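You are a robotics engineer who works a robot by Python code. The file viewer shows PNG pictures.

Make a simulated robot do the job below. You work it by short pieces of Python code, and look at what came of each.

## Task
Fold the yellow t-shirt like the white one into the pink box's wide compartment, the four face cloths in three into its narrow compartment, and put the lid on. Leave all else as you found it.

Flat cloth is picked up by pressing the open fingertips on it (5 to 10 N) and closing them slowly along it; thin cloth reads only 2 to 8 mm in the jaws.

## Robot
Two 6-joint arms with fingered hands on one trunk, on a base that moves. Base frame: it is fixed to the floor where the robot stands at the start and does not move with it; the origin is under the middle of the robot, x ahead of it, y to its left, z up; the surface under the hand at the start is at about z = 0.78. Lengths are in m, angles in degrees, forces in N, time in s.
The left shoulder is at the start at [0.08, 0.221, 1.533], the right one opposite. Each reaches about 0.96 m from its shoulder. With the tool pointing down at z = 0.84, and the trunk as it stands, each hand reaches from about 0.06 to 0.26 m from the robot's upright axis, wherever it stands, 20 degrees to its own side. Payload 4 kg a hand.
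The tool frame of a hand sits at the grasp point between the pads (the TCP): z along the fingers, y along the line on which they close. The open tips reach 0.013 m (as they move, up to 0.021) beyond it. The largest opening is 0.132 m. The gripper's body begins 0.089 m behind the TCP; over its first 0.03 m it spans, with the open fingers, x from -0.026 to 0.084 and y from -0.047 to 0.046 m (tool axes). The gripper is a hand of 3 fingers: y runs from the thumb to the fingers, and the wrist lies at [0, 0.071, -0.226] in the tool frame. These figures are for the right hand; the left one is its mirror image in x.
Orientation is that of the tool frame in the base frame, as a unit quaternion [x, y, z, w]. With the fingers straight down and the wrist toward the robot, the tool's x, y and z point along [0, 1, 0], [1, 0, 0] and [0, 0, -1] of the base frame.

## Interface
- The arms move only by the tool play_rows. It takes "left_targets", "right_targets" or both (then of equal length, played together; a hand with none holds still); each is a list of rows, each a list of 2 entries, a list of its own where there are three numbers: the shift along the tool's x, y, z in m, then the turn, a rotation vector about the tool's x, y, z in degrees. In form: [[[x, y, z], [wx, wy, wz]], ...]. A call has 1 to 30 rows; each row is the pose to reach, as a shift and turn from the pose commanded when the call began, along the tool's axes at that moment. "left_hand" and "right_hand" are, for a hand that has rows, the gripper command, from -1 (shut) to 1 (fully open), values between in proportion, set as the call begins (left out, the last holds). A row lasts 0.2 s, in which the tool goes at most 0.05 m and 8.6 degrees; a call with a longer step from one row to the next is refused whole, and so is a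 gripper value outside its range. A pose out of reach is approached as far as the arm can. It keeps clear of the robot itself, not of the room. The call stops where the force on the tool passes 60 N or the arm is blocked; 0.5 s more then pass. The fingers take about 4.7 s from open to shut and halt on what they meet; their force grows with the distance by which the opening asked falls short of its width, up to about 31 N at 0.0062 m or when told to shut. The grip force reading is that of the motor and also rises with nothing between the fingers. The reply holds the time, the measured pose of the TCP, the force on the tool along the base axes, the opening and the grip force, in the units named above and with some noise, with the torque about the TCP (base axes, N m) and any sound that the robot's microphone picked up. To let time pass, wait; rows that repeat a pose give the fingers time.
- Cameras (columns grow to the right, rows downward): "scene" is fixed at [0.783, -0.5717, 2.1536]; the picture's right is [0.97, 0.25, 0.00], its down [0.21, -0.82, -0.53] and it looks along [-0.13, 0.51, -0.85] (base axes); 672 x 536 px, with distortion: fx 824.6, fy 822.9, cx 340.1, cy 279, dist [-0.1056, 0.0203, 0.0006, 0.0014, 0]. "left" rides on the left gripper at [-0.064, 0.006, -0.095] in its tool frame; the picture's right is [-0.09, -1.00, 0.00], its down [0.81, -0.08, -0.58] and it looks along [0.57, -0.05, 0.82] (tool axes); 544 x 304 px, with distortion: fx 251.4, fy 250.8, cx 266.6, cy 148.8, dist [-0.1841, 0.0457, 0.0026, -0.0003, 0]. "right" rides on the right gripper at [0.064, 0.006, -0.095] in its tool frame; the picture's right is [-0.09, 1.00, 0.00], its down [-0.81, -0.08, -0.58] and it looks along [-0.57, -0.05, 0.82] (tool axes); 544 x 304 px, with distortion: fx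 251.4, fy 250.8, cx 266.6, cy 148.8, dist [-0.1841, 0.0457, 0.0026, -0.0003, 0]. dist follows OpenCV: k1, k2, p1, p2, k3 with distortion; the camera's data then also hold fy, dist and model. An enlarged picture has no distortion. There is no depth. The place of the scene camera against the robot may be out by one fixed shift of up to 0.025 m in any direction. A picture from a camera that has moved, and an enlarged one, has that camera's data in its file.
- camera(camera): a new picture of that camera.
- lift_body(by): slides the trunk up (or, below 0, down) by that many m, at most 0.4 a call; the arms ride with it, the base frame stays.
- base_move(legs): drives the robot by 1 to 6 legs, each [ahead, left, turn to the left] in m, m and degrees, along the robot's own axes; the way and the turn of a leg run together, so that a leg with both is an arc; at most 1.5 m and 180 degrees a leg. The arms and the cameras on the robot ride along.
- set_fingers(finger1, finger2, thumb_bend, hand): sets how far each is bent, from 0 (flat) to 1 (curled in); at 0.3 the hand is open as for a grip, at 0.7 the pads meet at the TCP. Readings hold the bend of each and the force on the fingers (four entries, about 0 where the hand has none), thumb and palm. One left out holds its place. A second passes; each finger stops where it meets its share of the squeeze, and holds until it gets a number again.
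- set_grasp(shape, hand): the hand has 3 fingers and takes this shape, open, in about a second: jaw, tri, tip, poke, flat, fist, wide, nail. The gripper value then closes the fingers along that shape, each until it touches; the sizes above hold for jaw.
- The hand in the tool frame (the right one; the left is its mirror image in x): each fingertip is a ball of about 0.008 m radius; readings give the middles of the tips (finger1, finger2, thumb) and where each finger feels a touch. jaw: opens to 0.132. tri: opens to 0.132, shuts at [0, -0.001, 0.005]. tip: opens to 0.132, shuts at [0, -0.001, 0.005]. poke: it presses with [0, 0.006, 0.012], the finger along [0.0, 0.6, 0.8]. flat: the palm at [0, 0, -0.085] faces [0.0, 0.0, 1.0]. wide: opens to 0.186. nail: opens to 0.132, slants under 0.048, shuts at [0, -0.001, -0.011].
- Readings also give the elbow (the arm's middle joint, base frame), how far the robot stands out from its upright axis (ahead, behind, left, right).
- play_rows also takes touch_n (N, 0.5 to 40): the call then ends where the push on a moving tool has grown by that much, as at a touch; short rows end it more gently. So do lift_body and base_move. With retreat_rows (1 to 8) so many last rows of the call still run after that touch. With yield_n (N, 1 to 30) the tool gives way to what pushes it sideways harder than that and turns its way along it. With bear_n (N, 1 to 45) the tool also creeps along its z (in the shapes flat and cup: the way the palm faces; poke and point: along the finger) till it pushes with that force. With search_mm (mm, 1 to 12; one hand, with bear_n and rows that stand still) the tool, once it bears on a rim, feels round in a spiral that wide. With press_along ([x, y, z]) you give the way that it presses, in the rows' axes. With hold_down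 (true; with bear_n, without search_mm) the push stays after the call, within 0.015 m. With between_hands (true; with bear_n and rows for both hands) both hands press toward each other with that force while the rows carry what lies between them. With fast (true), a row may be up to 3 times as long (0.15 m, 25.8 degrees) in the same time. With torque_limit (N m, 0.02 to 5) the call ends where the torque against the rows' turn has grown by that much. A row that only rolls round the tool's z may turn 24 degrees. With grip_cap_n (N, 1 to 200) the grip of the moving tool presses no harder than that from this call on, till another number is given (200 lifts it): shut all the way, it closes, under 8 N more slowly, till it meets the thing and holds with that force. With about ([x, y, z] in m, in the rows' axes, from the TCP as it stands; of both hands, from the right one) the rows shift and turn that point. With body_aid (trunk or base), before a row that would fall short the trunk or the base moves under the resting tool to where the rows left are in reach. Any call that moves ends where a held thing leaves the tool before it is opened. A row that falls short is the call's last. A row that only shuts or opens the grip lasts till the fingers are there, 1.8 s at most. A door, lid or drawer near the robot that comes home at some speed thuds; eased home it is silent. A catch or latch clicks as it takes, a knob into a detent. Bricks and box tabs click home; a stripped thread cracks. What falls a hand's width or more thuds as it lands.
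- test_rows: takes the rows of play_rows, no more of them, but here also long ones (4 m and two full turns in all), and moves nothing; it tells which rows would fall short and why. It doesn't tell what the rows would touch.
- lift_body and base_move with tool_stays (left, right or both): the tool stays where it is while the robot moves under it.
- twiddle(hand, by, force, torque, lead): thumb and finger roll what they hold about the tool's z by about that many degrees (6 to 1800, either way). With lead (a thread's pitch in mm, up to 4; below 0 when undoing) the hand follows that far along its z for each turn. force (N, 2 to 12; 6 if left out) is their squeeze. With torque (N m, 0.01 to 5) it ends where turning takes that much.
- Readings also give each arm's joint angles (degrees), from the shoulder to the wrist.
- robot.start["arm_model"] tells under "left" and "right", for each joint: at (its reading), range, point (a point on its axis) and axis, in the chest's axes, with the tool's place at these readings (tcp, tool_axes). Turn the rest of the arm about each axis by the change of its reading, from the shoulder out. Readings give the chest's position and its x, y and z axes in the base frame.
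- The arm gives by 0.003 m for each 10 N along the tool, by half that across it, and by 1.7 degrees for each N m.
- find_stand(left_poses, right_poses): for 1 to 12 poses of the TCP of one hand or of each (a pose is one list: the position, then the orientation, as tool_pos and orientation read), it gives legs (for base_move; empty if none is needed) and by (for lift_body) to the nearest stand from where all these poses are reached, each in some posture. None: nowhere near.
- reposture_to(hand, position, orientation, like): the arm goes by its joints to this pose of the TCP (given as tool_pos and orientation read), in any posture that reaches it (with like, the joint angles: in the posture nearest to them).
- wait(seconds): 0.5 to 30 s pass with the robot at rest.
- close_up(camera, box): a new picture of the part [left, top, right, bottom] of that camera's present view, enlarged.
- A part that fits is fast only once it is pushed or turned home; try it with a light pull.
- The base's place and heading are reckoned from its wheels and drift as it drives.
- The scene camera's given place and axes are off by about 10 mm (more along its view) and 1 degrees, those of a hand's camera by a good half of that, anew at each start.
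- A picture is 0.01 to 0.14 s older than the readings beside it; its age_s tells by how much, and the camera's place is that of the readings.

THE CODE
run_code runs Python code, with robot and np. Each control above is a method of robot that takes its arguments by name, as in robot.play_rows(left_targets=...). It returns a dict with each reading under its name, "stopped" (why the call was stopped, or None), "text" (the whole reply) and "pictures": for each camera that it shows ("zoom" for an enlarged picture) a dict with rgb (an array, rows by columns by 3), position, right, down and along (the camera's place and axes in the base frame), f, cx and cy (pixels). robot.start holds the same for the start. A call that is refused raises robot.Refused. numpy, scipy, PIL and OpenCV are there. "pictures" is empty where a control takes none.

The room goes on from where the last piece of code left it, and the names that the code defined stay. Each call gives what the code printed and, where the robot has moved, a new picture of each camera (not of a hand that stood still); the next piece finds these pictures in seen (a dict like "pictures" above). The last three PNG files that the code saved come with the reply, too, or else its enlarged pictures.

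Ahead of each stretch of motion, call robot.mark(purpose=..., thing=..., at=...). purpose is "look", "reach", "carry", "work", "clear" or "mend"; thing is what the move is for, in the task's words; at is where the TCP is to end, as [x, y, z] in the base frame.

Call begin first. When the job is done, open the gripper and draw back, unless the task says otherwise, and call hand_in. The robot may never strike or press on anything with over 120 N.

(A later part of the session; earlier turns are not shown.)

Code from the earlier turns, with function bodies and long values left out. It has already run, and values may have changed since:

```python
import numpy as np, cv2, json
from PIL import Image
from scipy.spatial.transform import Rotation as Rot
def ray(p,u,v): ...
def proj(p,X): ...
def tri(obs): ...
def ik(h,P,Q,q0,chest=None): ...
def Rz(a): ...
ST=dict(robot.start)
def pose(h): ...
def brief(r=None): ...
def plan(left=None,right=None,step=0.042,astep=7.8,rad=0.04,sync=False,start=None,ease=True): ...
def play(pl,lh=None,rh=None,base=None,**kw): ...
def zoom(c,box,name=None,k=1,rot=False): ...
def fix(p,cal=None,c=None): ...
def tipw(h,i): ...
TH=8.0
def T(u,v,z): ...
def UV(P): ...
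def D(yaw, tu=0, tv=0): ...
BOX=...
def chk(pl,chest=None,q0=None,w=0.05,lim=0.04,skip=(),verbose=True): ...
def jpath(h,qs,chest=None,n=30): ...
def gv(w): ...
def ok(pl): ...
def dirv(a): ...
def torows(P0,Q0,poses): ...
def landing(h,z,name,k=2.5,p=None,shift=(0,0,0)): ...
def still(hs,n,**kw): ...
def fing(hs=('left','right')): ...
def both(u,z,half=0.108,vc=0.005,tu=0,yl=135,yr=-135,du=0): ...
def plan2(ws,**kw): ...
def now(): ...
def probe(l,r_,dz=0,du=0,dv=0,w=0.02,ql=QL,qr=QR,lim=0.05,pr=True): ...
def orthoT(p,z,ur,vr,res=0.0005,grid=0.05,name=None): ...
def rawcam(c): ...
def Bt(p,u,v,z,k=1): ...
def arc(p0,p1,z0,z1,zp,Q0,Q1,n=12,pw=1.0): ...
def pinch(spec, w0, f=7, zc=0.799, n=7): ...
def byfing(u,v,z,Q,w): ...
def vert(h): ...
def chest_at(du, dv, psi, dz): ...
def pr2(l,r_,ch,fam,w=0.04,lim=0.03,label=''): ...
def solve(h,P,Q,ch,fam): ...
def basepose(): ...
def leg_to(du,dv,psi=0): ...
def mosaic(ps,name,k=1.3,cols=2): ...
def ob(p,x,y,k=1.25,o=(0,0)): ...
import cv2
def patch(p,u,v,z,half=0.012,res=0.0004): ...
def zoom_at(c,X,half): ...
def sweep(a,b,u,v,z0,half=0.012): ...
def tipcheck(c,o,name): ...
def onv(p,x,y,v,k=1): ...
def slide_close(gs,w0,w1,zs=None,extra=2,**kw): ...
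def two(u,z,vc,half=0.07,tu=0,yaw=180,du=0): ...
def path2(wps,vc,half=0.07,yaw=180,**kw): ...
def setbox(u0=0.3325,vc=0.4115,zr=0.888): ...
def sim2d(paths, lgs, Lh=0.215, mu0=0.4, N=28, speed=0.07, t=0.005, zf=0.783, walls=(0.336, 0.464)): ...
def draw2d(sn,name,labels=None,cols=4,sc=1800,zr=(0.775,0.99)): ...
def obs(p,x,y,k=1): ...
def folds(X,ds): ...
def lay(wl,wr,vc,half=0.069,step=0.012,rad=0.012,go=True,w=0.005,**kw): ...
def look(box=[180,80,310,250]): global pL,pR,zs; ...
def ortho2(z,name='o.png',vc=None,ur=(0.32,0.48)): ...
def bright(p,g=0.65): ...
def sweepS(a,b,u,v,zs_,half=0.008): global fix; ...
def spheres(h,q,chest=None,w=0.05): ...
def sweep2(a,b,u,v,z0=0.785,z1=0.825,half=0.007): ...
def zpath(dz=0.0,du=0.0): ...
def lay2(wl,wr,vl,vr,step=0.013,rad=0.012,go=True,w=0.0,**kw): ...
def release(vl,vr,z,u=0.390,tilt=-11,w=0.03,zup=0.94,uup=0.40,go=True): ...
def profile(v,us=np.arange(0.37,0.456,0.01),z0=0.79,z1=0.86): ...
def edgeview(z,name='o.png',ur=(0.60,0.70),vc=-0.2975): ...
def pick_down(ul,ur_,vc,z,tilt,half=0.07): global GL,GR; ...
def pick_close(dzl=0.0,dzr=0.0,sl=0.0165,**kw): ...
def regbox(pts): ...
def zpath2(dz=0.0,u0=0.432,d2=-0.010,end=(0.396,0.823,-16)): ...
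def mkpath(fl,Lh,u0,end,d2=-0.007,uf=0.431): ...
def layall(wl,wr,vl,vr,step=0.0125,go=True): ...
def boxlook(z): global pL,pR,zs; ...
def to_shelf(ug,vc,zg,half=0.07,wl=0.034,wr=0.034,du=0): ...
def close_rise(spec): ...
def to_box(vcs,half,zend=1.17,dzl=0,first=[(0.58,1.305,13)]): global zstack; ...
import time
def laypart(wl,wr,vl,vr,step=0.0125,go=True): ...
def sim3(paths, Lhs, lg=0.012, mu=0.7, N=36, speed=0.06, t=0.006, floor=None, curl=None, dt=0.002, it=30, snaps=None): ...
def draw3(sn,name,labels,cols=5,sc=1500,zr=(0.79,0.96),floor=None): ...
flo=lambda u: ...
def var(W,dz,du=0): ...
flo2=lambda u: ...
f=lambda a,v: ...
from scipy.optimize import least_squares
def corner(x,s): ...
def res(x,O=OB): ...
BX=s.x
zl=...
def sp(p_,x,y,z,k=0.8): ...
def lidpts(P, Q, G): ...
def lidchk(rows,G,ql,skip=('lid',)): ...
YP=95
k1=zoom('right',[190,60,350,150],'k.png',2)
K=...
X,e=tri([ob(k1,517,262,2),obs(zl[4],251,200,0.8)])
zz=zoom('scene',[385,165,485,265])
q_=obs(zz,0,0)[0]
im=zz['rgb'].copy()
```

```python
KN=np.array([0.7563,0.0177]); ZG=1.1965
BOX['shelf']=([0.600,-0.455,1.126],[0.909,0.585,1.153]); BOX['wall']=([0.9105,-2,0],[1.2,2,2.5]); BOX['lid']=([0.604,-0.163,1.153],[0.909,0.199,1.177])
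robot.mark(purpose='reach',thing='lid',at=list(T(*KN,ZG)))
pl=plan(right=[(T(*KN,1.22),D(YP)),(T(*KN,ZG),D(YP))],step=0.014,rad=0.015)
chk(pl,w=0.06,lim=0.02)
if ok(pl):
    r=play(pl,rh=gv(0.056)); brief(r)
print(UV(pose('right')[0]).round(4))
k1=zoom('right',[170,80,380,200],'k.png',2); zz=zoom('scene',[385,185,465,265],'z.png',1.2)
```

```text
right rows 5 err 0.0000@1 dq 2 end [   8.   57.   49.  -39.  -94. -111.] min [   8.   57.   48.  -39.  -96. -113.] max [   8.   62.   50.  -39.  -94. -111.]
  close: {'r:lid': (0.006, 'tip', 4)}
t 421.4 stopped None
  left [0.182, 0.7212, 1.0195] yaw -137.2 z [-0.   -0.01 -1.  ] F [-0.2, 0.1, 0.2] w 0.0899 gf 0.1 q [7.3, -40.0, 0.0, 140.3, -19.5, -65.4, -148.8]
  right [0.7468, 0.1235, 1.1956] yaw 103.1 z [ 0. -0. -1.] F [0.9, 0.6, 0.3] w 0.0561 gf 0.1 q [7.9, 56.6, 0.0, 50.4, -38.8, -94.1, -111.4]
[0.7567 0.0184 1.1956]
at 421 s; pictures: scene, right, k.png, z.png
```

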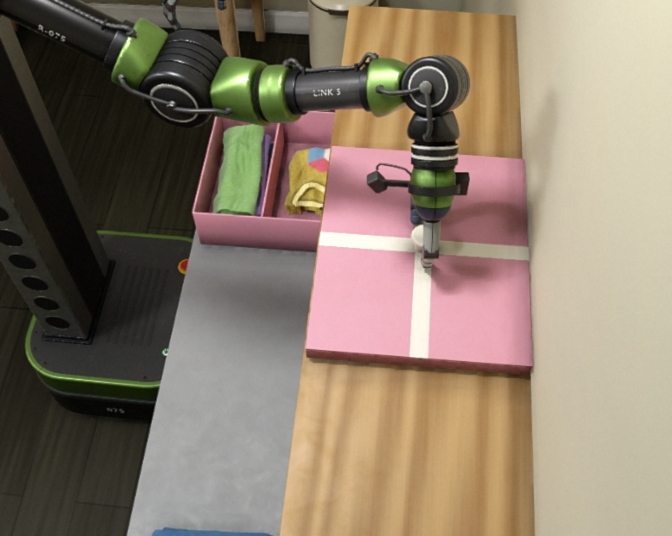

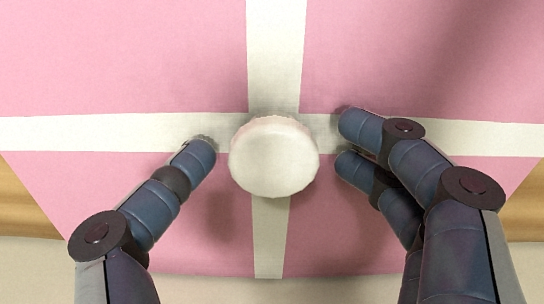

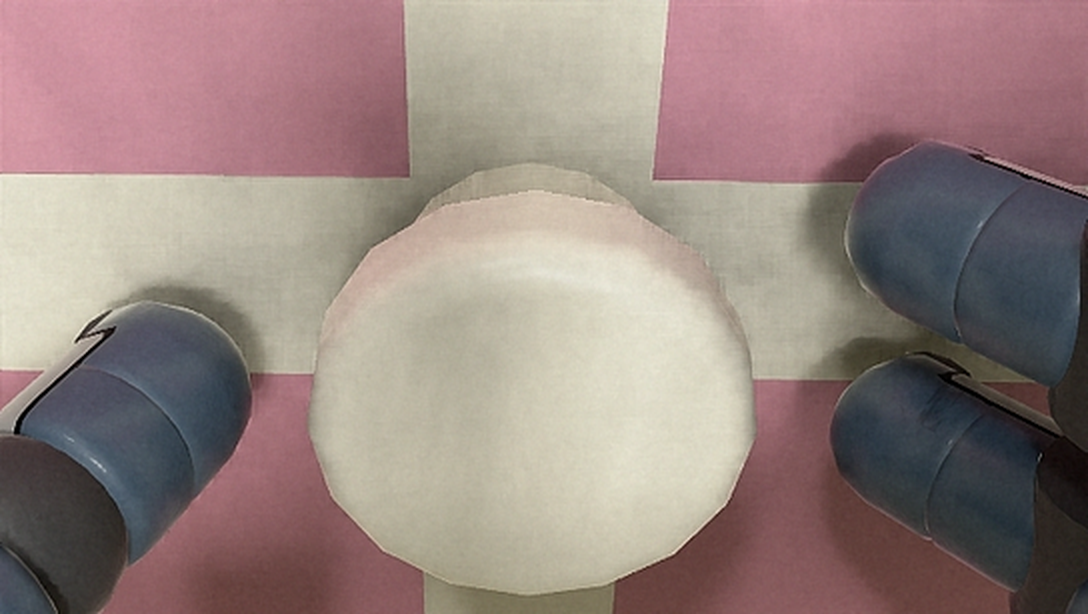

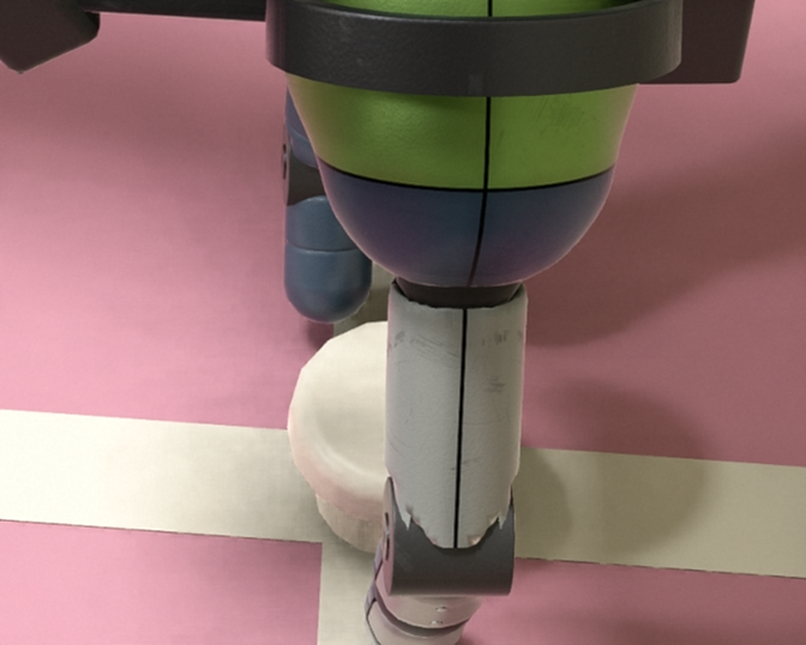

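```python
for z in (1.174,1.176,1.178):
    A1,A2=Bt(k1,410,177,z,2),Bt(k1,652,181,z,2); print(z,A1.round(4),A2.round(4),np.linalg.norm(A1-A2).round(4),Bt(k1,280,374,z,2).round(4),Bt(k1,790,380,z,2).round(4))
r=play(still('right',7) if False else {'right':[(T(*KN,ZG),D(YP))]*7},rh=-1,grip_cap_n=24); brief(r); fing()
k2=zoom('right',[170,80,380,200],'k.png',2)
```

```text
1.174 [0.7445 0.0057 1.174 ] [0.7448 0.0302 1.174 ] 0.0245 [ 0.7693 -0.0099  1.174 ] [0.7696 0.0476 1.174 ]
1.176 [0.7435 0.0059 1.176 ] [0.7438 0.0299 1.176 ] 0.024 [ 0.7678 -0.0095  1.176 ] [0.7682 0.0471 1.176 ]
1.178 [0.7425 0.0061 1.178 ] [0.7427 0.0297 1.178 ] 0.0236 [ 0.7663 -0.009   1.178 ] [0.7667 0.0465 1.178 ]
t 423.6 stopped None
  left [0.1821, 0.7211, 1.0195] yaw -137.2 z [-0.   -0.01 -1.  ] F [-0.1, -0.2, 0.2] w 0.0899 gf 0.0 q [7.3, -40.1, 0.0, 140.3, -19.5, -65.4, -148.8]
  right [0.7462, 0.122, 1.1964] yaw 102.6 z [ 0. -0. -1.] F [0.5, 0.5, -0.5] w 0.0292 gf 23.6 q [8.0, 56.7, 0.0, 50.4, -38.9, -94.4, -111.2]
   left tips [[-0.0117, 0.0514, 0.0045], [0.0116, 0.0534, 0.0053], [-0.0002, -0.0538, 0.0041]] ff [0.1, 0.1, 0.0, 0.0, 0.0, 0.0]
   right tips [[0.012, 0.0202, 0.0041], [-0.0115, 0.0198, 0.0034], [0.0001, -0.0182, 0.0013]] ff [11.2, 9.7, 0.1, 0.0, 23.2, 0.0]
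at 424 s; pictures: scene, right, k.png
```

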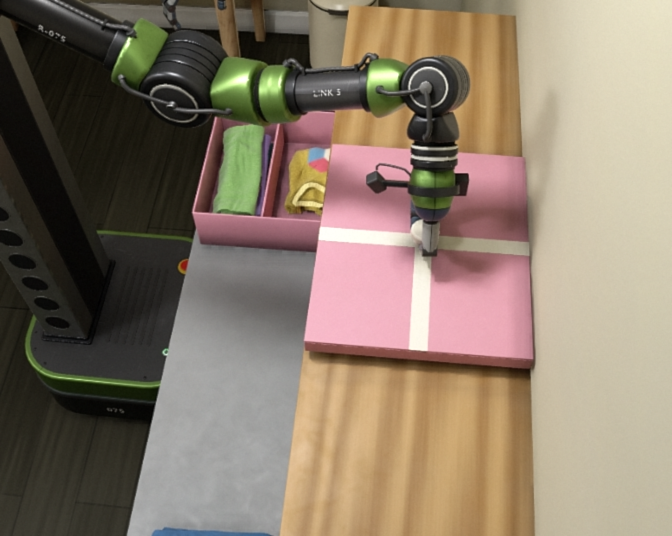

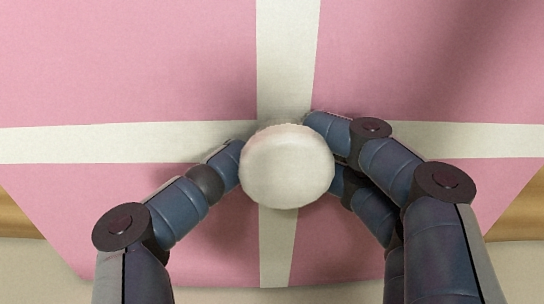

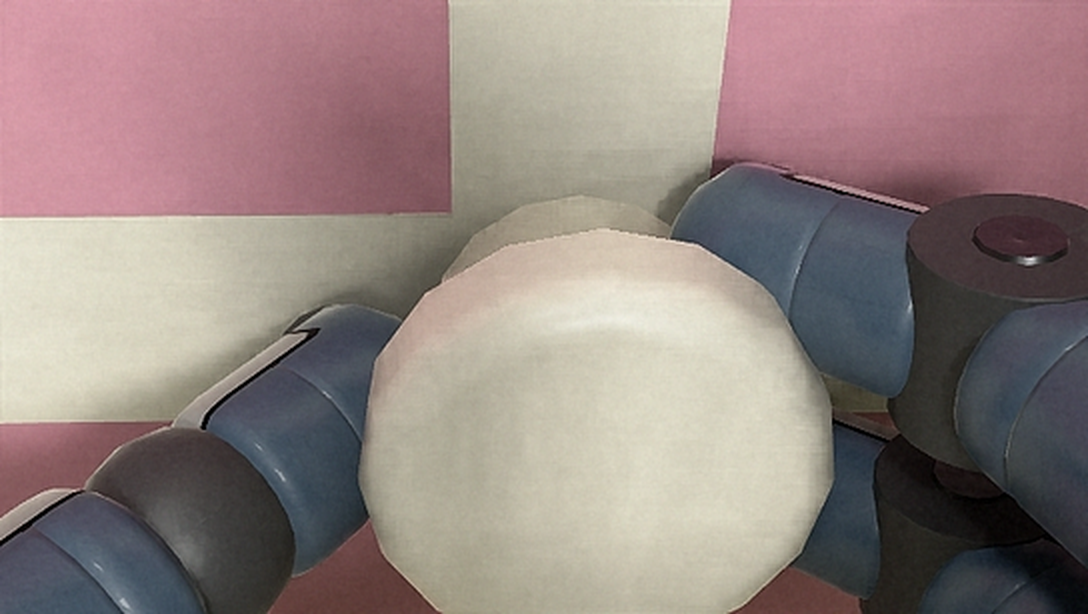

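```python
from scipy.ndimage import map_coordinates, gaussian_filter
HU,HV,RW=0.1515,0.1805,0.012   # lid half sizes (short, long), ribbon half width
def lidframe(x): return T(*x[:3]), Rz(TH)@Rot.from_rotvec(np.radians(x[3:6])).as_matrix()
def lidfit(pics,P0,R0,name='fit.png',its=(14,8,4,3),verbose=True):
    # lid frame: origin top centre, x short axis, y long axis
    L=[]
    for s in(-1,1):
        for t in np.linspace(-1,1,61):
            if abs(t*HV)>0.03 and abs(t)<0.97: L.append(((s*RW,t*HV,0),(s,0,0),'r'))
            if abs(t*HU)>0.03 and abs(t)<0.97: L.append(((t*HU,s*RW,0),(0,s,0),'r'))
            if abs(t*HV)>0.02 and abs(t)<0.96: L.append(((s*HU,t*HV,0),(s,0,0),'e'))
            if abs(t*HU)>0.02 and abs(t)<0.96: L.append(((t*HU,s*HV,0),(0,s,0),'e'))
    Xl=np.array([l[0] for l in L]); Nl=np.array([l[1] for l in L],float); ty=np.array([l[2] for l in L])
    P,R=P0.copy(),R0.copy(); F=[]
    for p_ in pics:
        im=gaussian_filter(p_['rgb'].astype(float),(0.8,0.8,0))+1; S=im.sum(2)
        pink=np.minimum((im[...,0]-im[...,1])/S/0.07,((im[...,2]-im[...,1])/S+0.03)/0.03); F.append((np.clip(pink,0,1.0),S/3))
    for rad in its:
        O=[]
        for k,(p_,(pk,lum)) in enumerate(zip(pics,F)):
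            q=fix(p_); W=Xl@R.T+P; front=((W-q['position'])@q['along'])>0.3*np.linalg.norm(W-q['position'],axis=1)
            a_=proj(q,W); b_=proj(q,W+0.001*Nl@R.T); H_,W_=pk.shape; sc=q['f']/251
            for i in np.nonzero(front&(a_[:,0]>8)&(a_[:,0]<W_-8)&(a_[:,1]>8)&(a_[:,1]<H_-8))[0]:
                n=b_[i]-a_[i]; n/=np.linalg.norm(n); s_=np.arange(-rad*sc-3,rad*sc+3.1,0.5); pts=a_[i]+s_[:,None]*n
                v=map_coordinates(pk,pts[:,::-1].T,order=1,mode='nearest'); lu=map_coordinates(lum,pts[:,::-1].T,order=1,mode='nearest')
                if ty[i]=='e': v=1-v
                g=v[8:]-v[:-8]; j=g.argmax()
                if g[j]<0.45 or min(lu[max(0,j-4)],lu[min(len(lu)-1,j+12)])<60: continue
                w=np.maximum(g-0.6*g[j],0)*(np.abs(np.arange(len(g))-j)<10); O.append((k,i,a_[i]+n*((s_[4:-4]*w).sum()/w.sum())))
        Q=[fix(p_) for p_ in pics]; rays=np.array([ray(Q[k],*px) for k,i,px in O]); C=np.array([Q[k]['position'] for k,i,px in O]); I=np.array([i for k,i,px in O])
        def rs(x):
            R_=Rot.from_rotvec(x[3:]).as_matrix()@R; P_=P+x[:3]; W=Xl[I]@R_.T+P_; tdir=np.cross([0,0,1],Nl[I])@R_.T
            n=np.cross(W-C,tdir); n/=np.linalg.norm(n,axis=1,keepdims=True); return (rays*n).sum(1)*251
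        s=least_squares(rs,np.zeros(6),loss='cauchy',f_scale=0.4); R=Rot.from_rotvec(s.x[3:]).as_matrix()@R; P=P+s.x[:3]
    ims=[p_['rgb'].copy() for p_ in pics]
    for (k,i,px),e in zip(O,s.fun): cv2.circle(ims[k],(int(px[0]),int(px[1])),2,(0,160,0) if abs(e)<0.7 else (255,0,0),-1)
    mosaic([{'rgb':x} for x in ims],name,1.0,2)
    Rt=Rz(-TH)@R; 
    if verbose: print('n',len(O),'inl',(np.abs(s.fun)<0.7).sum(),'med %.2f px'%np.median(np.abs(s.fun)),'centre',UV(P).round(4),'normal',Rt[:,2].round(4),'yaw %.2f'%np.degrees(np.arctan2(Rt[1,0],Rt[0,0])))
    return P,R
def lidpics(): return [zoom('right',b_) for b_ in([0,0,272,152],[272,0,544,152],[0,152,272,304],[272,152,544,304])]
LP,LR=lidfit(lidpics(),T(0.757,0.021,1.183),Rz(TH-0.5)@Rot.from_rotvec(np.radians([-2,0,-1])).as_matrix())
```

```text
cell 544 307
n 193 inl 172 med 0.14 px centre [0.7551 0.0209 1.1835] normal [-0.0041  0.0391  0.9992] yaw -0.84
at 424 s; pictures: fit.png
```

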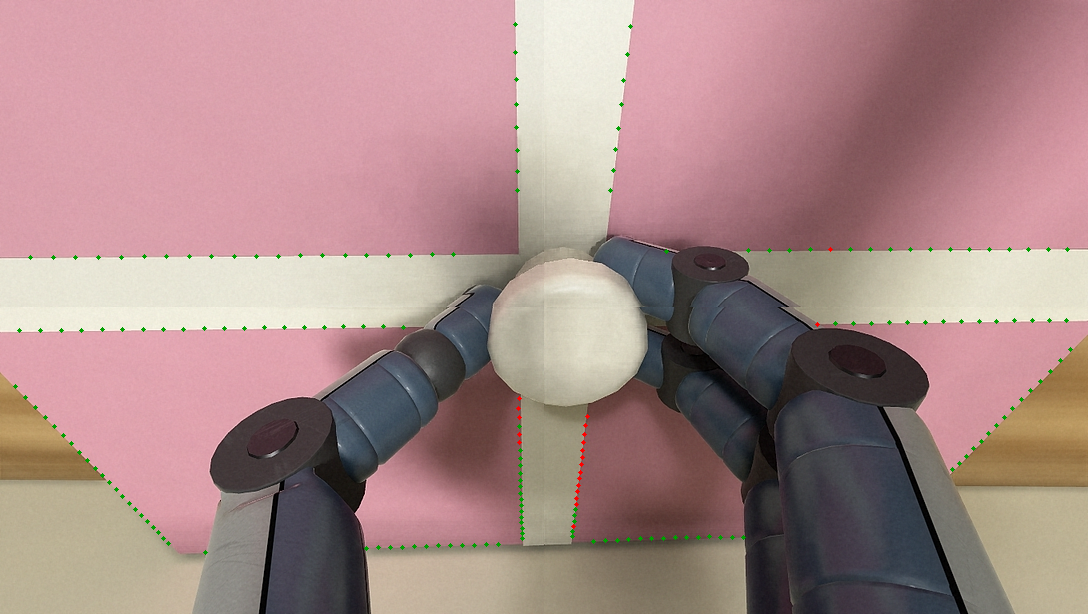

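```python
robot.mark(purpose='carry',thing='lid',at=list(T(0.501,0.408,0.905)))
pl=plan(right=[(T(KN[0]-0.004,KN[1],ZG+0.015),D(YP)),(T(KN[0]-0.018,KN[1]+0.003,ZG+0.036),D(YP))],step=0.011,rad=0.015)
P_prev,Q_prev=pose('right')
if ok(pl):
    r=play(pl); brief(r); fing()
P1,Q1=pose('right'); dR=Q1@Q_prev.T
LP,LR=lidfit(lidpics(),P1+dR@(LP-P_prev),dR@LR)
print('in hand',(Q1.T@(LP-P1)).round(4))
```

```text
t 425.1 stopped None
  left [0.1821, 0.7212, 1.0194] yaw -137.2 z [-0.   -0.01 -1.  ] F [-0.2, -0.3, 0.1] w 0.0899 gf 0.0 q [7.3, -40.1, 0.0, 140.3, -19.5, -65.4, -148.8]
  right [0.7282, 0.1234, 1.2339] yaw 103.1 z [ 0. -0. -1.] F [0.8, 0.5, -1.4] w 0.0286 gf 24.5 q [7.9, 54.9, 0.0, 60.5, -39.5, -100.6, -116.8]
   left tips [[-0.0117, 0.0514, 0.0045], [0.0116, 0.0534, 0.0053], [-0.0002, -0.0538, 0.0041]] ff [0.1, 0.1, 0.0, 0.1, 0.1, 0.1]
   right tips [[0.012, 0.0202, 0.0041], [-0.0132, 0.0195, 0.0035], [-0.0003, -0.0183, 0.0023]] ff [10.9, 10.1, 0.1, 0.0, 28.1, 0.0]
cell 544 307
n 192 inl 175 med 0.14 px centre [0.7378 0.0246 1.2207] normal [-0.0033  0.032   0.9995] yaw -0.38
in hand [0.0002 0.0038 0.0131]
at 425 s; pictures: scene, right, fit.png
```

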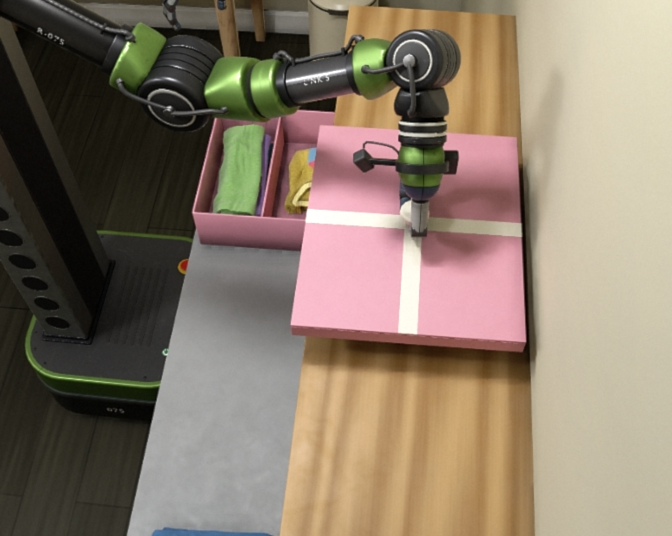

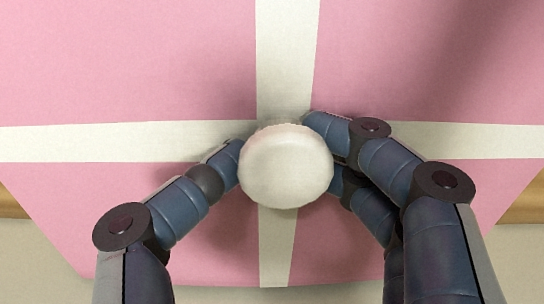

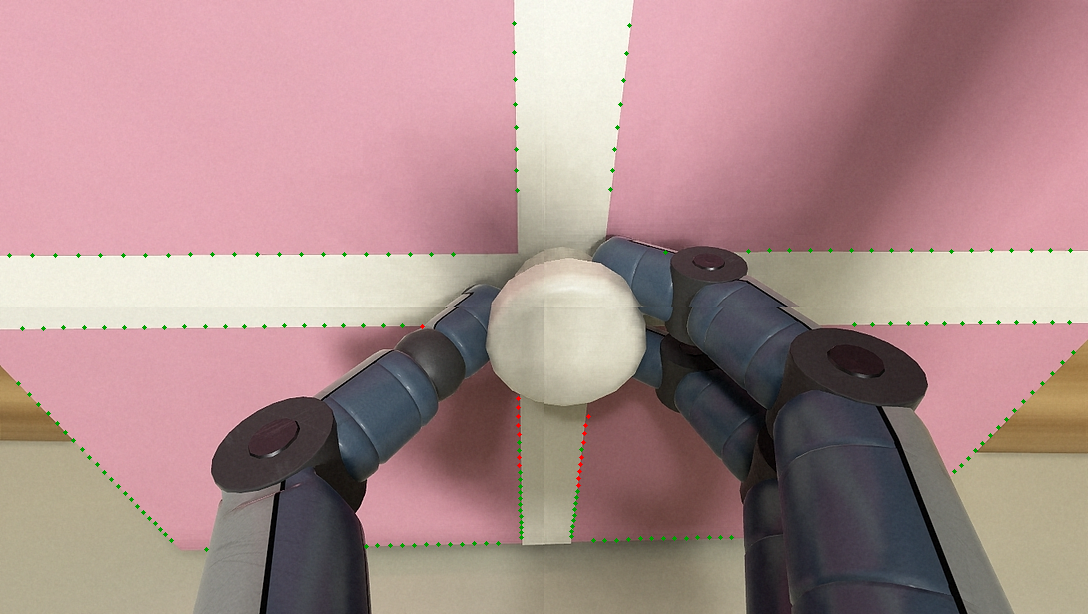

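```python
def sethold():
    global LH_p,LH_R
    P1,Q1=pose('right'); LH_p=Q1.T@(LP-P1); LH_R=Q1.T@LR
sethold()
def handfor(u,v,z,yaw,tu=0):
    R=Rz(TH)@Rot.from_rotvec(np.radians([0,-tu,0])).as_matrix()@Rz(yaw); Q=R@LH_R.T; return (T(u,v,z)-Q@LH_p,Q)
e_=np.linspace(-1,1,21); EL=np.r_[np.c_[e_,np.ones(21)],np.c_[e_,-np.ones(21)],np.c_[np.ones(21),e_],np.c_[-np.ones(21),e_]]*[0.1525,0.182]
EL=np.array([[a_,b_,z_] for a_,b_ in EL for z_ in(0,-0.025)])
def lidchk(rows,skip=('lid',)):
    S=spheres('left',np.array(ST['left_joint angles'],float),None,0.1); C=np.array([UV(s[0]) for s in S]); Rr=np.array([s[1] for s in S]); out=[]
    for i,(P,Q) in enumerate(rows):
        X=np.array([UV(x) for x in (EL@LH_R.T+LH_p)@Q.T+P]); d={n:np.linalg.norm(np.maximum(np.maximum(np.array(lo)-X,X-np.array(hi)),0),axis=1).min() for n,(lo,hi) in BOX.items() if n not in skip}
        d['larm']=(np.linalg.norm(X[:,None]-C[None],axis=2)-Rr).min(); k=min(d,key=d.get)
        out.append('%d:%s %.3f(u%.2f)'%(i,k,d[k],X[:,0].min()))
    print(' '.join(out))
YB=90+BX[2]
W=[handfor(0.63,0.085,1.222,12),handfor(0.44,0.25,1.215,55),handfor(0.378,0.33,1.175,80),handfor(0.382,0.385,1.085,YB),handfor(0.44,BX[1],1.01,YB),handfor(BX[0],BX[1],0.965,YB),handfor(BX[0],BX[1],0.932,YB)]
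pl=plan(right=W,step=0.034,astep=6,rad=0.05)
chk(pl,w=0.03,lim=0.05,skip=('lid',)); lidchk(pl['right'])
```

```text
right rows 26 err 0.0101@10 dq 10 end [ -31.    5.   93.  -17.  -63. -152.] min [ -38.   -5.   66.  -39. -115. -159.] max [   8.   52.  143.  -17.  -63. -119.]
  close: {}
0:wall 0.031(u0.57) 1:shelf 0.039(u0.53) 2:shelf 0.041(u0.49) 3:shelf 0.043(u0.46) 4:shelf 0.043(u0.42) 5:shelf 0.042(u0.38) 6:shelf 0.042(u0.34) 7:shelf 0.041(u0.31) 8:shelf 0.040(u0.28) 9:shelf 0.039(u0.25) 10:shelf 0.037(u0.22) 11:shelf 0.032(u0.20) 12:shelf 0.025(u0.19) 13:shelf 0.017(u0.18) 14:shelf 0.006(u0.18) 15:shelf 0.007(u0.18) 16:shelf 0.021(u0.18) 17:shelf 0.028(u0.19) 18:shelf 0.046(u0.20) 19:shelf 0.066(u0.22) 20:larm 0.080(u0.24) 21:larm 0.082(u0.26) 22:bR 0.077(u0.28) 23:bF 0.055(u0.31) 24:bR 0.033(u0.32) 25:bR 0.020(u0.32)
at 425 s; pictures: none, as the robot has not moved
```

```python
W=[handfor(0.64,0.095,1.217,14,2),handfor(0.47,0.27,1.202,64,6),handfor(0.378,0.36,1.185,YB,5),handfor(0.376,0.39,1.075,YB,2),handfor(0.44,BX[1],1.005,YB),handfor(BX[0],BX[1],0.965,YB),handfor(BX[0],BX[1],0.932,YB)]
pl=plan(right=W,step=0.034,astep=6,rad=0.045)
chk(pl,w=0.03,lim=0.06,skip=('lid',)); lidchk(pl['right']); print(ok(pl))
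```

```text
right rows 27 err 0.0000@3 dq 10 end [ -31.    5.   93.  -17.  -63. -152.] min [ -41.   -6.   66.  -39. -109. -162.] max [   7.   52.  144.  -17.  -63. -119.]
  close: {'r:shelf': (0.059, 'hand', 25), 'r:bD': (0.052, 'tip', 26)}
0:wall 0.029(u0.57) 1:shelf 0.036(u0.53) 2:shelf 0.036(u0.49) 3:shelf 0.037(u0.46) 4:shelf 0.036(u0.42) 5:shelf 0.035(u0.39) 6:shelf 0.033(u0.36) 7:shelf 0.033(u0.33) 8:shelf 0.033(u0.31) 9:shelf 0.034(u0.29) 10:shelf 0.035(u0.27) 11:shelf 0.036(u0.25) 12:shelf 0.036(u0.24) 13:shelf 0.034(u0.22) 14:shelf 0.032(u0.21) 15:shelf 0.029(u0.20) 16:shelf 0.031(u0.20) 17:shelf 0.038(u0.20) 18:shelf 0.040(u0.19) 19:shelf 0.049(u0.20) 20:shelf 0.068(u0.21) 21:larm 0.080(u0.23) 22:larm 0.081(u0.26) 23:bR 0.075(u0.28) 24:bF 0.055(u0.31) 25:bR 0.033(u0.32) 26:bR 0.020(u0.32)
True
at 425 s; pictures: scene
```

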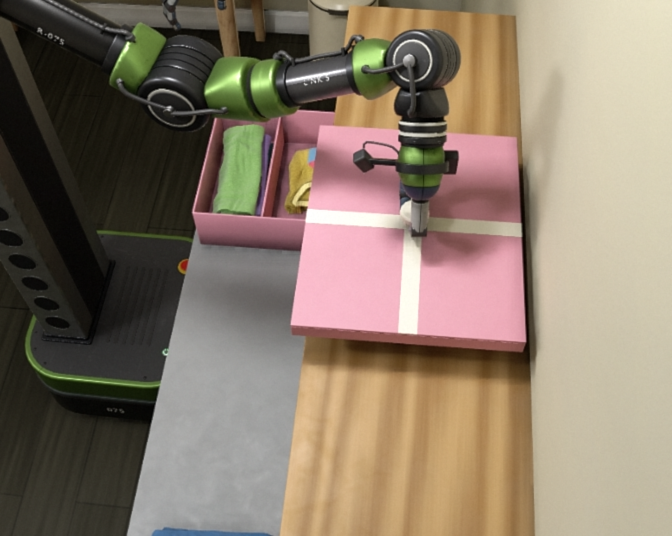

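```python
q=np.array(ST['right_joint angles'],float); dm=9
for P,Q in pl['right']:
    q,e=ik('right',P,Q,q,None); S=[s for s in spheres('right',q,None,0.03) if np.linalg.norm(s[0]-P)>0.16]; X=(EL@LH_R.T+LH_p)@Q.T+P
    dm=min(dm,min(np.linalg.norm(X-s[0],axis=1).min()-s[1] for s in S))
print('lid to own arm',dm)
if dm>0.04:
    P_prev,Q_prev=pose('right')
    r=play(pl); brief(r); fing()
    P1,Q1=pose('right')
    LP,LR=lidfit(lidpics(),P1+Q1@LH_p,Q1@LH_R); print('in hand',(Q1.T@(LP-P1)).round(4))
```

```text
lid to own arm -0.0025682360878418395
at 425 s; pictures: none, as the robot has not moved
```

```python
def armchk(rows):
    q=np.array(ST['right_joint angles'],float); out=[]
    for i,(P,Q) in enumerate(rows):
        q,e=ik('right',P,Q,q,None); S=[s for s in spheres('right',q,None,0.03) if np.linalg.norm(s[0]-P)>0.16]; X=(EL@LH_R.T+LH_p)@Q.T+P
        d=[np.linalg.norm(X-s[0],axis=1).min()-s[1] for s in S]; j=int(np.argmin(d))
        if d[j]<0.07: out.append((i,round(float(d[j]),3),S[j][2],UV(S[j][0]).round(3).tolist(),q.round(0).tolist()))
    for o in out: print(o)
armchk(pl['right']); print({k:ST[k] for k in ST if 'elbow' in k})
```

```text
(2, 0.059, 'fore', [0.47, 0.151, 1.316], [5.0, 42.0, 0.0, 86.0, -38.0, -106.0, -128.0])
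(3, 0.045, 'fore', [0.447, 0.163, 1.303], [4.0, 37.0, 0.0, 94.0, -37.0, -108.0, -132.0])
(4, 0.035, 'fore', [0.426, 0.175, 1.292], [2.0, 33.0, 0.0, 101.0, -36.0, -109.0, -136.0])
(5, 0.028, 'fore', [0.405, 0.187, 1.282], [0.0, 30.0, 0.0, 107.0, -34.0, -109.0, -140.0])
(6, 0.024, 'fore', [0.385, 0.199, 1.273], [-2.0, 27.0, 0.0, 113.0, -33.0, -109.0, -143.0])
(7, 0.013, 'upper', [0.267, 0.205, 1.204], [-4.0, 23.0, 0.0, 118.0, -32.0, -109.0, -146.0])
(8, 0.004, 'upper', [0.248, 0.211, 1.195], [-7.0, 20.0, 0.0, 123.0, -30.0, -108.0, -149.0])
(9, -0.001, 'upper', [0.23, 0.216, 1.187], [-10.0, 17.0, 0.0, 127.0, -29.0, -108.0, -152.0])
(10, -0.003, 'upper', [0.211, 0.22, 1.18], [-13.0, 14.0, 0.0, 131.0, -27.0, -108.0, -154.0])
(11, -0.001, 'upper', [0.193, 0.223, 1.174], [-16.0, 12.0, 0.0, 134.0, -26.0, -107.0, -156.0])
(12, 0.003, 'upper', [0.175, 0.225, 1.169], [-20.0, 9.0, 0.0, 138.0, -25.0, -107.0, -158.0])
(13, 0.007, 'upper', [0.159, 0.225, 1.166], [-24.0, 7.0, 0.0, 140.0, -24.0, -107.0, -159.0])
(14, 0.009, 'fore', [0.226, 0.266, 1.233], [-28.0, 5.0, 0.0, 142.0, -23.0, -107.0, -161.0])
(15, 0.009, 'fore', [0.209, 0.271, 1.23], [-33.0, 3.0, 0.0, 143.0, -23.0, -106.0, -161.0])
(16, 0.015, 'fore', [0.193, 0.27, 1.224], [-36.0, 0.0, 0.0, 144.0, -21.0, -104.0, -162.0])
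(17, 0.028, 'fore', [0.179, 0.268, 1.213], [-39.0, -3.0, 0.0, 141.0, -22.0, -100.0, -159.0])
(18, 0.047, 'fore', [0.169, 0.263, 1.201], [-40.0, -5.0, 0.0, 137.0, -22.0, -95.0, -155.0])
(19, 0.065, 'fore', [0.166, 0.262, 1.189], [-41.0, -6.0, 0.0, 132.0, -22.0, -90.0, -153.0])
{'left_elbow': [-0.204, 0.589, 1.222], 'right_elbow': [0.384, 0.198, 1.349]}
at 425 s; pictures: none, as the robot has not moved
```

```python
g_=np.linspace(-1,1,13); EL2=np.r_[EL,[[a_*0.1525,b_*0.182,z_] for a_ in g_ for b_ in g_ for z_ in(0,-0.025)]]
Rt_=Rz(-TH); BL=[(n,np.array(lo),np.array(hi)) for n,(lo,hi) in BOX.items() if n in('shelf','wall')]
def score(W,verbose=False):
    rows=plan(right=W,step=0.034,astep=6,rad=0.05)['right']; q=np.array(ST['right_joint angles'],float); da=ds=9; em=0; q6=0
    for i,(P,Q) in enumerate(rows):
        q,e=ik('right',P,Q,q,None); em=max(em,e); q6=min(q6,q[5]); S=[s for s in spheres('right',q,None,0.03) if s[2] in('upper','fore')]; X=(EL2@LH_R.T+LH_p)@Q.T+P
        C=np.array([s[0] for s in S]); Rr=np.array([s[1] for s in S]); da=min(da,(np.linalg.norm(X[:,None]-C[None],axis=2)-Rr).min())
        U=X@Rt_.T; ds=min([ds]+[np.linalg.norm(np.maximum(np.maximum(lo-U,U-hi),0),axis=1).min() for n,lo,hi in BL])
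    return round(da,3),round(ds,3),round(em,4),round(q6),len(rows)
for tu in (10,15,20):
  for v1,y1,v2 in ((0.27,64,0.37),(0.33,70,0.42),(0.20,45,0.33)):
    W=[handfor(0.65,0.09,1.217,12,tu*0.3),handfor(0.48,v1,1.185,y1,tu),handfor(0.385,v2,1.13,YB,tu),handfor(0.385,(v2+0.408)/2,1.04,YB,tu*0.6),handfor(0.445,BX[1],0.995,YB,tu*0.2),handfor(BX[0],BX[1],0.965,YB),handfor(BX[0],BX[1],0.932,YB)]
    print(tu,v1,y1,v2,score(W))
for tu in (10,15,20):
  for v1 in (0.1,0.2):
    W=[handfor(0.64,0.05,1.217,0,tu*0.3),handfor(0.49,v1,1.185,3,tu),handfor(0.415,v1+0.06,1.13,8,tu),handfor(0.41,0.30,1.04,35,tu*0.6),handfor(0.46,0.39,0.99,78,tu*0.2),handfor(BX[0],BX[1],0.965,YB),handfor(BX[0],BX[1],0.932,YB)]
    print('late',tu,v1,score(W))
```

```text
10 0.27 64 0.37 (np.float64(0.025), np.float64(0.002), 0.0, -108, 26)
10 0.33 70 0.42 (np.float64(0.027), np.float64(0.0), 0.0, -108, 26)
10 0.2 45 0.33 (np.float64(0.03), np.float64(0.0), 0.0, -108, 27)
15 0.27 64 0.37 (np.float64(0.038), np.float64(0.012), 0.0, -107, 26)
15 0.33 70 0.42 (np.float64(0.038), np.float64(0.014), 0.0, -107, 26)
15 0.2 45 0.33 (np.float64(0.04), np.float64(0.009), 0.0, -107, 27)
20 0.27 64 0.37 (np.float64(0.047), np.float64(0.023), 0.0, -106, 26)
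20 0.33 70 0.42 (np.float64(0.047), np.float64(0.022), 0.0, -106, 26)
20 0.2 45 0.33 (np.float64(0.049), np.float64(0.026), 0.0, -106, 27)
late 10 0.1 (np.float64(0.039), np.float64(0.0), 0.0, -115, 28)
late 10 0.2 (np.float64(0.035), np.float64(0.0), 0.0264, -115, 29)
late 15 0.1 (np.float64(0.049), np.float64(0.0), 0.0, -112, 28)
late 15 0.2 (np.float64(0.048), np.float64(0.0), 0.0106, -115, 29)
late 20 0.1 (np.float64(0.058), np.float64(0.0), 0.0, -111, 28)
late 20 0.2 (np.float64(0.057), np.float64(0.0), 0.0, -114, 29)
at 425 s; pictures: none, as the robot has not moved
```

```python
def mk(x):
    return [handfor(0.65,x[0],1.217+x[1],x[2],x[3]),handfor(x[4],x[5],x[6],x[7],x[8]),handfor(x[9],x[10],x[11],YB,x[12]),handfor(x[13],(x[10]+0.408)/2,1.035,YB,x[12]*0.55),handfor(0.45,BX[1],0.99,YB,x[12]*0.15),handfor(BX[0],BX[1],0.962,YB),handfor(BX[0],BX[1],0.932,YB)]
x=np.array([0.08,0.003,10,5,0.47,0.23,1.19,55,17,0.375,0.35,1.13,17,0.38]); sg=np.array([0.015,0.004,4,1.5,0.012,0.02,0.006,5,1.5,0.007,0.02,0.008,1.5,0.007])
rng=np.random.default_rng(0)
def val(x):
    s=score(mk(x)); return min(s[0]-0.004,s[1])+0.05*(s[0]+s[1])-5*s[2],s
best,bs=val(x); t0=time.time(); n=0
while time.time()-t0<45:
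    y=x+sg*rng.normal(size=len(x))*(rng.random(len(x))<0.4); y[[8,12]]=np.minimum(y[[8,12]],18); v,s=val(y); n+=1
    if v>best: x,best,bs=y,v,s
print(n,x.round(3),bs); xbest=x
```

```text
197 [ 0.068  0.006  0.411  8.357  0.463  0.255  1.195 51.585 18.     0.373
  0.344  1.156 14.283  0.39 ] (np.float64(0.045), np.float64(0.034), 0.0, -109, 28)
at 425 s; pictures: none, as the robot has not moved
```

```python
pl=plan(right=mk(xbest),step=0.034,astep=6,rad=0.05)
chk(pl,w=0.03,lim=0.06,skip=('lid',)); lidchk(pl['right'])
if ok(pl):
    robot.mark(purpose='carry',thing='lid',at=list(pl['right'][-1][0]))
    r=play(pl); brief(r); fing()
    P1,Q1=pose('right')
    LP,LR=lidfit(lidpics(),P1+Q1@LH_p,Q1@LH_R); print('in hand',(Q1.T@(LP-P1)).round(4))
```

```text
right rows 28 err 0.0000@16 dq 11 end [ -31.    5.   93.  -17.  -63. -152.] min [ -41.  -14.   67.  -39. -109. -157.] max [   8.   51.  147.  -17.  -63. -118.]
  close: {'r:shelf': (0.058, 'hand', 26), 'r:bD': (0.052, 'tip', 27)}
0:wall 0.034(u0.57) 1:shelf 0.034(u0.55) 2:shelf 0.034(u0.52) 3:shelf 0.035(u0.48) 4:shelf 0.034(u0.44) 5:shelf 0.034(u0.41) 6:shelf 0.034(u0.38) 7:shelf 0.035(u0.34) 8:shelf 0.038(u0.32) 9:shelf 0.044(u0.29) 10:shelf 0.049(u0.27) 11:shelf 0.053(u0.24) 12:shelf 0.054(u0.23) 13:shelf 0.051(u0.22) 14:shelf 0.048(u0.21) 15:shelf 0.045(u0.20) 16:shelf 0.041(u0.20) 17:shelf 0.034(u0.20) 18:shelf 0.036(u0.20) 19:shelf 0.037(u0.20) 20:shelf 0.039(u0.20) 21:shelf 0.059(u0.21) 22:shelf 0.086(u0.23) 23:bL 0.082(u0.25) 24:bR 0.068(u0.28) 25:bR 0.053(u0.31) 26:bR 0.033(u0.32) 27:bR 0.020(u0.32)
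right hand would fall short: row 17, 18 (row 17: joint 3 at its end (1 is at the shoulder); short by 0.02 m and 6.0 degrees; another posture of the arm reaches the last pose; with body_aid the robot looks for a place from which the rows are in reach)
right fingertips at the last pose, as now bent (base frame): [[0.426, 0.459, 0.943], [0.421, 0.483, 0.943], [0.46, 0.48, 0.944]]
at 425 s; pictures: scene
```

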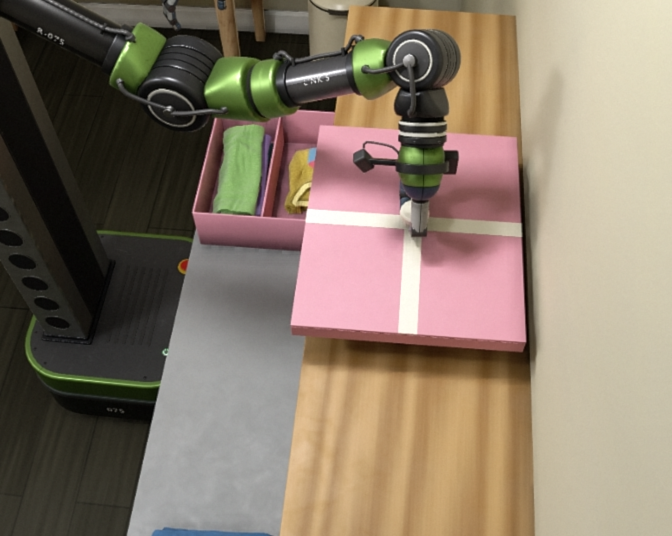

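```python
SL=spheres('left',np.array(ST['left_joint angles'],float),None,0.1); CL=np.array([s[0] for s in SL]); RL=np.array([s[1] for s in SL])
def score(W):
    rows=plan(right=W,step=0.034,astep=6,rad=0.05)['right']; q=np.array(ST['right_joint angles'],float); da=ds=9; em=0; q6=0; q4=0
    for i,(P,Q) in enumerate(rows):
        q,e=ik('right',P,Q,q,None); em=max(em,e); q6=min(q6,q[5]); q4=max(q4,q[3]); S=[s for s in spheres('right',q,None,0.03) if s[2] in('upper','fore')]; X=(EL2@LH_R.T+LH_p)@Q.T+P
        C=np.r_[np.array([s[0] for s in S]),CL]; Rr=np.r_[np.array([s[1] for s in S]),RL]; da=min(da,(np.linalg.norm(X[:,None]-C[None],axis=2)-Rr).min())
        U=X@Rt_.T; ds=min([ds]+[np.linalg.norm(np.maximum(np.maximum(lo-U,U-hi),0),axis=1).min() for n,lo,hi in BL])
    return round(da,4),round(ds,4),round(em,4),round(q6),round(q4,1),len(rows)
def val(x):
    s=score(mk(x)); return min(s[0]-0.004,s[1])+0.05*(s[0]+s[1])-5*s[2]-0.004*max(0,s[4]-141.5),s
x=xbest.copy(); x[[5,10]]=[0.31,0.42]; x[7]=62; x[9]=0.385; x[12]=13
best,bs=val(x); print(bs); t0=time.time(); n=0
while time.time()-t0<75:
    y=x+sg*rng.normal(size=len(x))*(rng.random(len(x))<0.35); y[[8,12]]=np.minimum(y[[8,12]],18); v,s=val(y); n+=1
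    if v>best: x,best,bs=y,v,s
print(n,x.round(3),bs); xbest=x
pl=plan(right=mk(xbest),step=0.034,astep=6,rad=0.05)
chk(pl,w=0.03,lim=0.06,skip=('lid',)); lidchk(pl['right']); print(ok(pl))
```

```text
(np.float64(0.0446), np.float64(0.0256), 0.0, -109, np.float64(140.5), 28)
316 [ 0.027  0.008  2.301  5.516  0.504  0.296  1.203 31.745 17.874  0.354
  0.431  1.162 18.     0.389] (np.float64(0.0466), np.float64(0.0361), 0.0, -110, np.float64(140.5), 31)
right rows 31 err 0.0000@2 dq 11 end [ -31.    5.   93.  -17.  -63. -152.] min [ -57.   -9.   67.  -47. -110. -153.] max [   9.   51.  140.  -17.  -63. -119.]
  close: {'r:shelf': (0.058, 'hand', 29), 'r:bD': (0.052, 'tip', 30)}
0:wall 0.036(u0.57) 1:shelf 0.037(u0.54) 2:shelf 0.040(u0.50) 3:shelf 0.039(u0.47) 4:shelf 0.037(u0.44) 5:shelf 0.037(u0.42) 6:shelf 0.037(u0.40) 7:shelf 0.037(u0.37) 8:shelf 0.039(u0.35) 9:shelf 0.042(u0.33) 10:shelf 0.046(u0.31) 11:shelf 0.051(u0.29) 12:shelf 0.053(u0.27) 13:shelf 0.054(u0.25) 14:shelf 0.054(u0.23) 15:shelf 0.055(u0.22) 16:shelf 0.056(u0.21) 17:shelf 0.057(u0.20) 18:larm 0.056(u0.19) 19:larm 0.050(u0.18) 20:larm 0.051(u0.19) 21:larm 0.055(u0.19) 22:shelf 0.049(u0.19) 23:shelf 0.045(u0.20) 24:shelf 0.053(u0.21) 25:larm 0.070(u0.23) 26:larm 0.078(u0.25) 27:bR 0.067(u0.28) 28:bR 0.053(u0.31) 29:bR 0.033(u0.32) 30:bR 0.020(u0.32)
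True
at 425 s; pictures: scene
```

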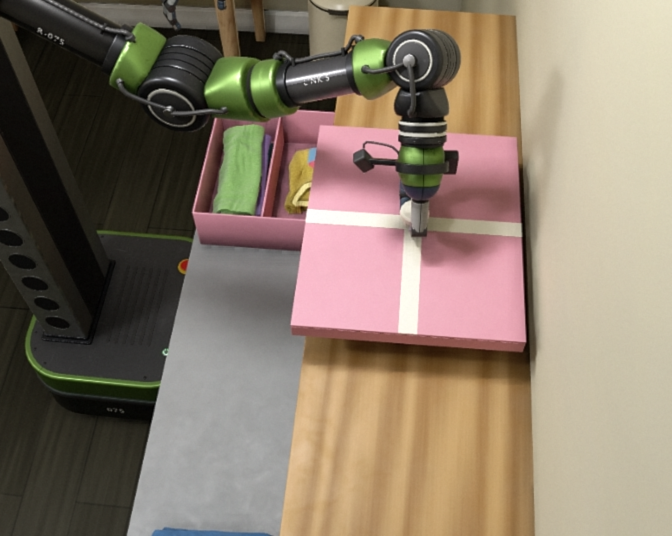

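```python
pl=plan(right=mk(xbest),step=0.036,astep=6.4,rad=0.05); print(len(pl['right']))
if len(pl['right'])<=30 and ok(pl):
    robot.mark(purpose='carry',thing='lid',at=list(pl['right'][-1][0]))
    r=play(pl); brief(r); fing(); print([l for l in r['text'].split(';') if 'sound' in l or 'heard' in l])
    P1,Q1=pose('right')
    LP,LR=lidfit(lidpics(),P1+Q1@LH_p,Q1@LH_R); print('in hand',(Q1.T@(LP-P1)).round(4))
```

```text
30
t 432.0 stopped None
  left [0.1819, 0.7225, 1.0197] yaw -137.2 z [-0.01 -0.01 -1.  ] F [-0.3, -0.3, -0.1] w 0.0899 gf 0.0 q [7.5, -39.8, 0.0, 140.3, -19.4, -65.6, -149.1]
  right [0.4419, 0.4766, 0.947] yaw -166.7 z [-0.03 -0.   -1.  ] F [0.6, -0.1, -1.3] w 0.0274 gf 24.2 q [-31.5, 4.8, 0.0, 93.5, -17.1, -63.7, -151.9]
   left tips [[-0.0117, 0.0514, 0.0045], [0.0116, 0.0534, 0.0053], [-0.0002, -0.0538, 0.0041]] ff [0.0, 0.0, 0.0, 0.0, 0.0, 0.0]
   right tips [[0.0119, 0.0187, 0.0038], [-0.0122, 0.0182, 0.0042], [-0.0001, -0.0189, 0.0032]] ff [11.0, 9.9, 0.1, 0.0, 24.6, 0.1]
[]
cell 544 307
n 149 inl 140 med 0.10 px centre [0.4995 0.4108 0.9335] normal [0.0304 0.0005 0.9995] yaw 89.83
in hand [-0.0007  0.004   0.0137]
at 432 s; pictures: scene, right, fit.png
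```

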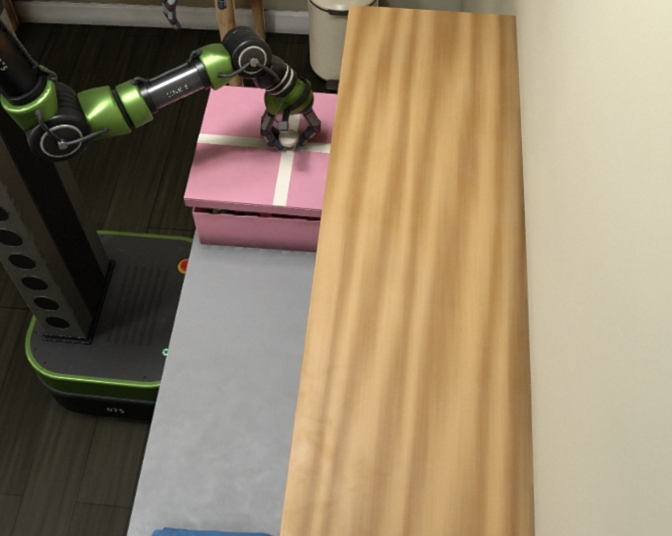

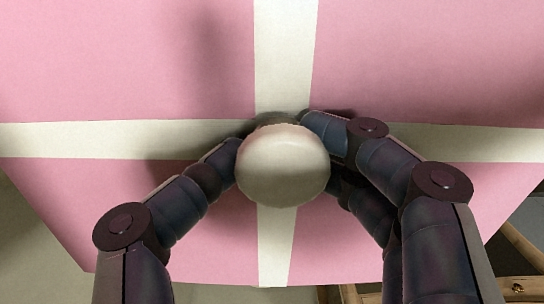

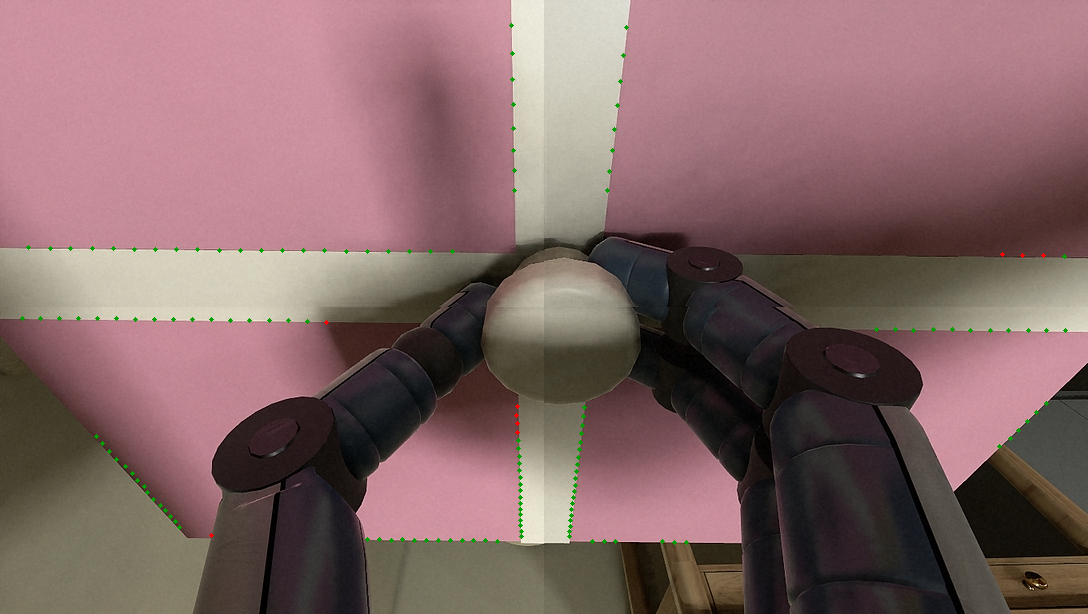

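```python
sethold()
pL=rawcam('left'); a=zoom('left',[110,90,400,304]); c=zoom('left',[170,110,290,210]); zs=zoom('scene',[170,170,270,255])
def over(p_,q_,k=2):
    im=cv2.resize(p_['rgb'],None,fx=k,fy=k,interpolation=cv2.INTER_CUBIC)
    def ln(A,Bq,col):
        X=np.linspace(A,Bq,30); px=(proj(q_,X)+0.5)*k-0.5
        for p0 in px:
            if np.isfinite(p0).all() and abs(p0).max()<1e4: cv2.circle(im,(int(round(p0[0])),int(round(p0[1]))),1,col,-1)
    S=[(-1,-1),(-1,1),(1,1),(1,-1)]
    for i in range(4):
        s,t=S[i],S[(i+1)%4]
        for z in(0,-0.025): ln(LP+LR@[s[0]*0.1515,s[1]*0.1805,z],LP+LR@[t[0]*0.1515,t[1]*0.1805,z],(0,0,255))
        x=np.r_[BX[:3],BX[3:5]+0.004,0.889]; ln(corner(x,s),corner(x,t),(255,255,0)); ln(corner(x,s),corner(np.r_[x[:5],0.781],s),(255,255,0))
    return im
Image.fromarray(over(a,fix(a))).save('a.png'); Image.fromarray(over(c,fix(c))).save('c.png'); Image.fromarray(over(zs,obs(zs,0,0)[0],1.5)).save('s.png')
```

```text
at 432 s; pictures: a.png, c.png, s.png
```

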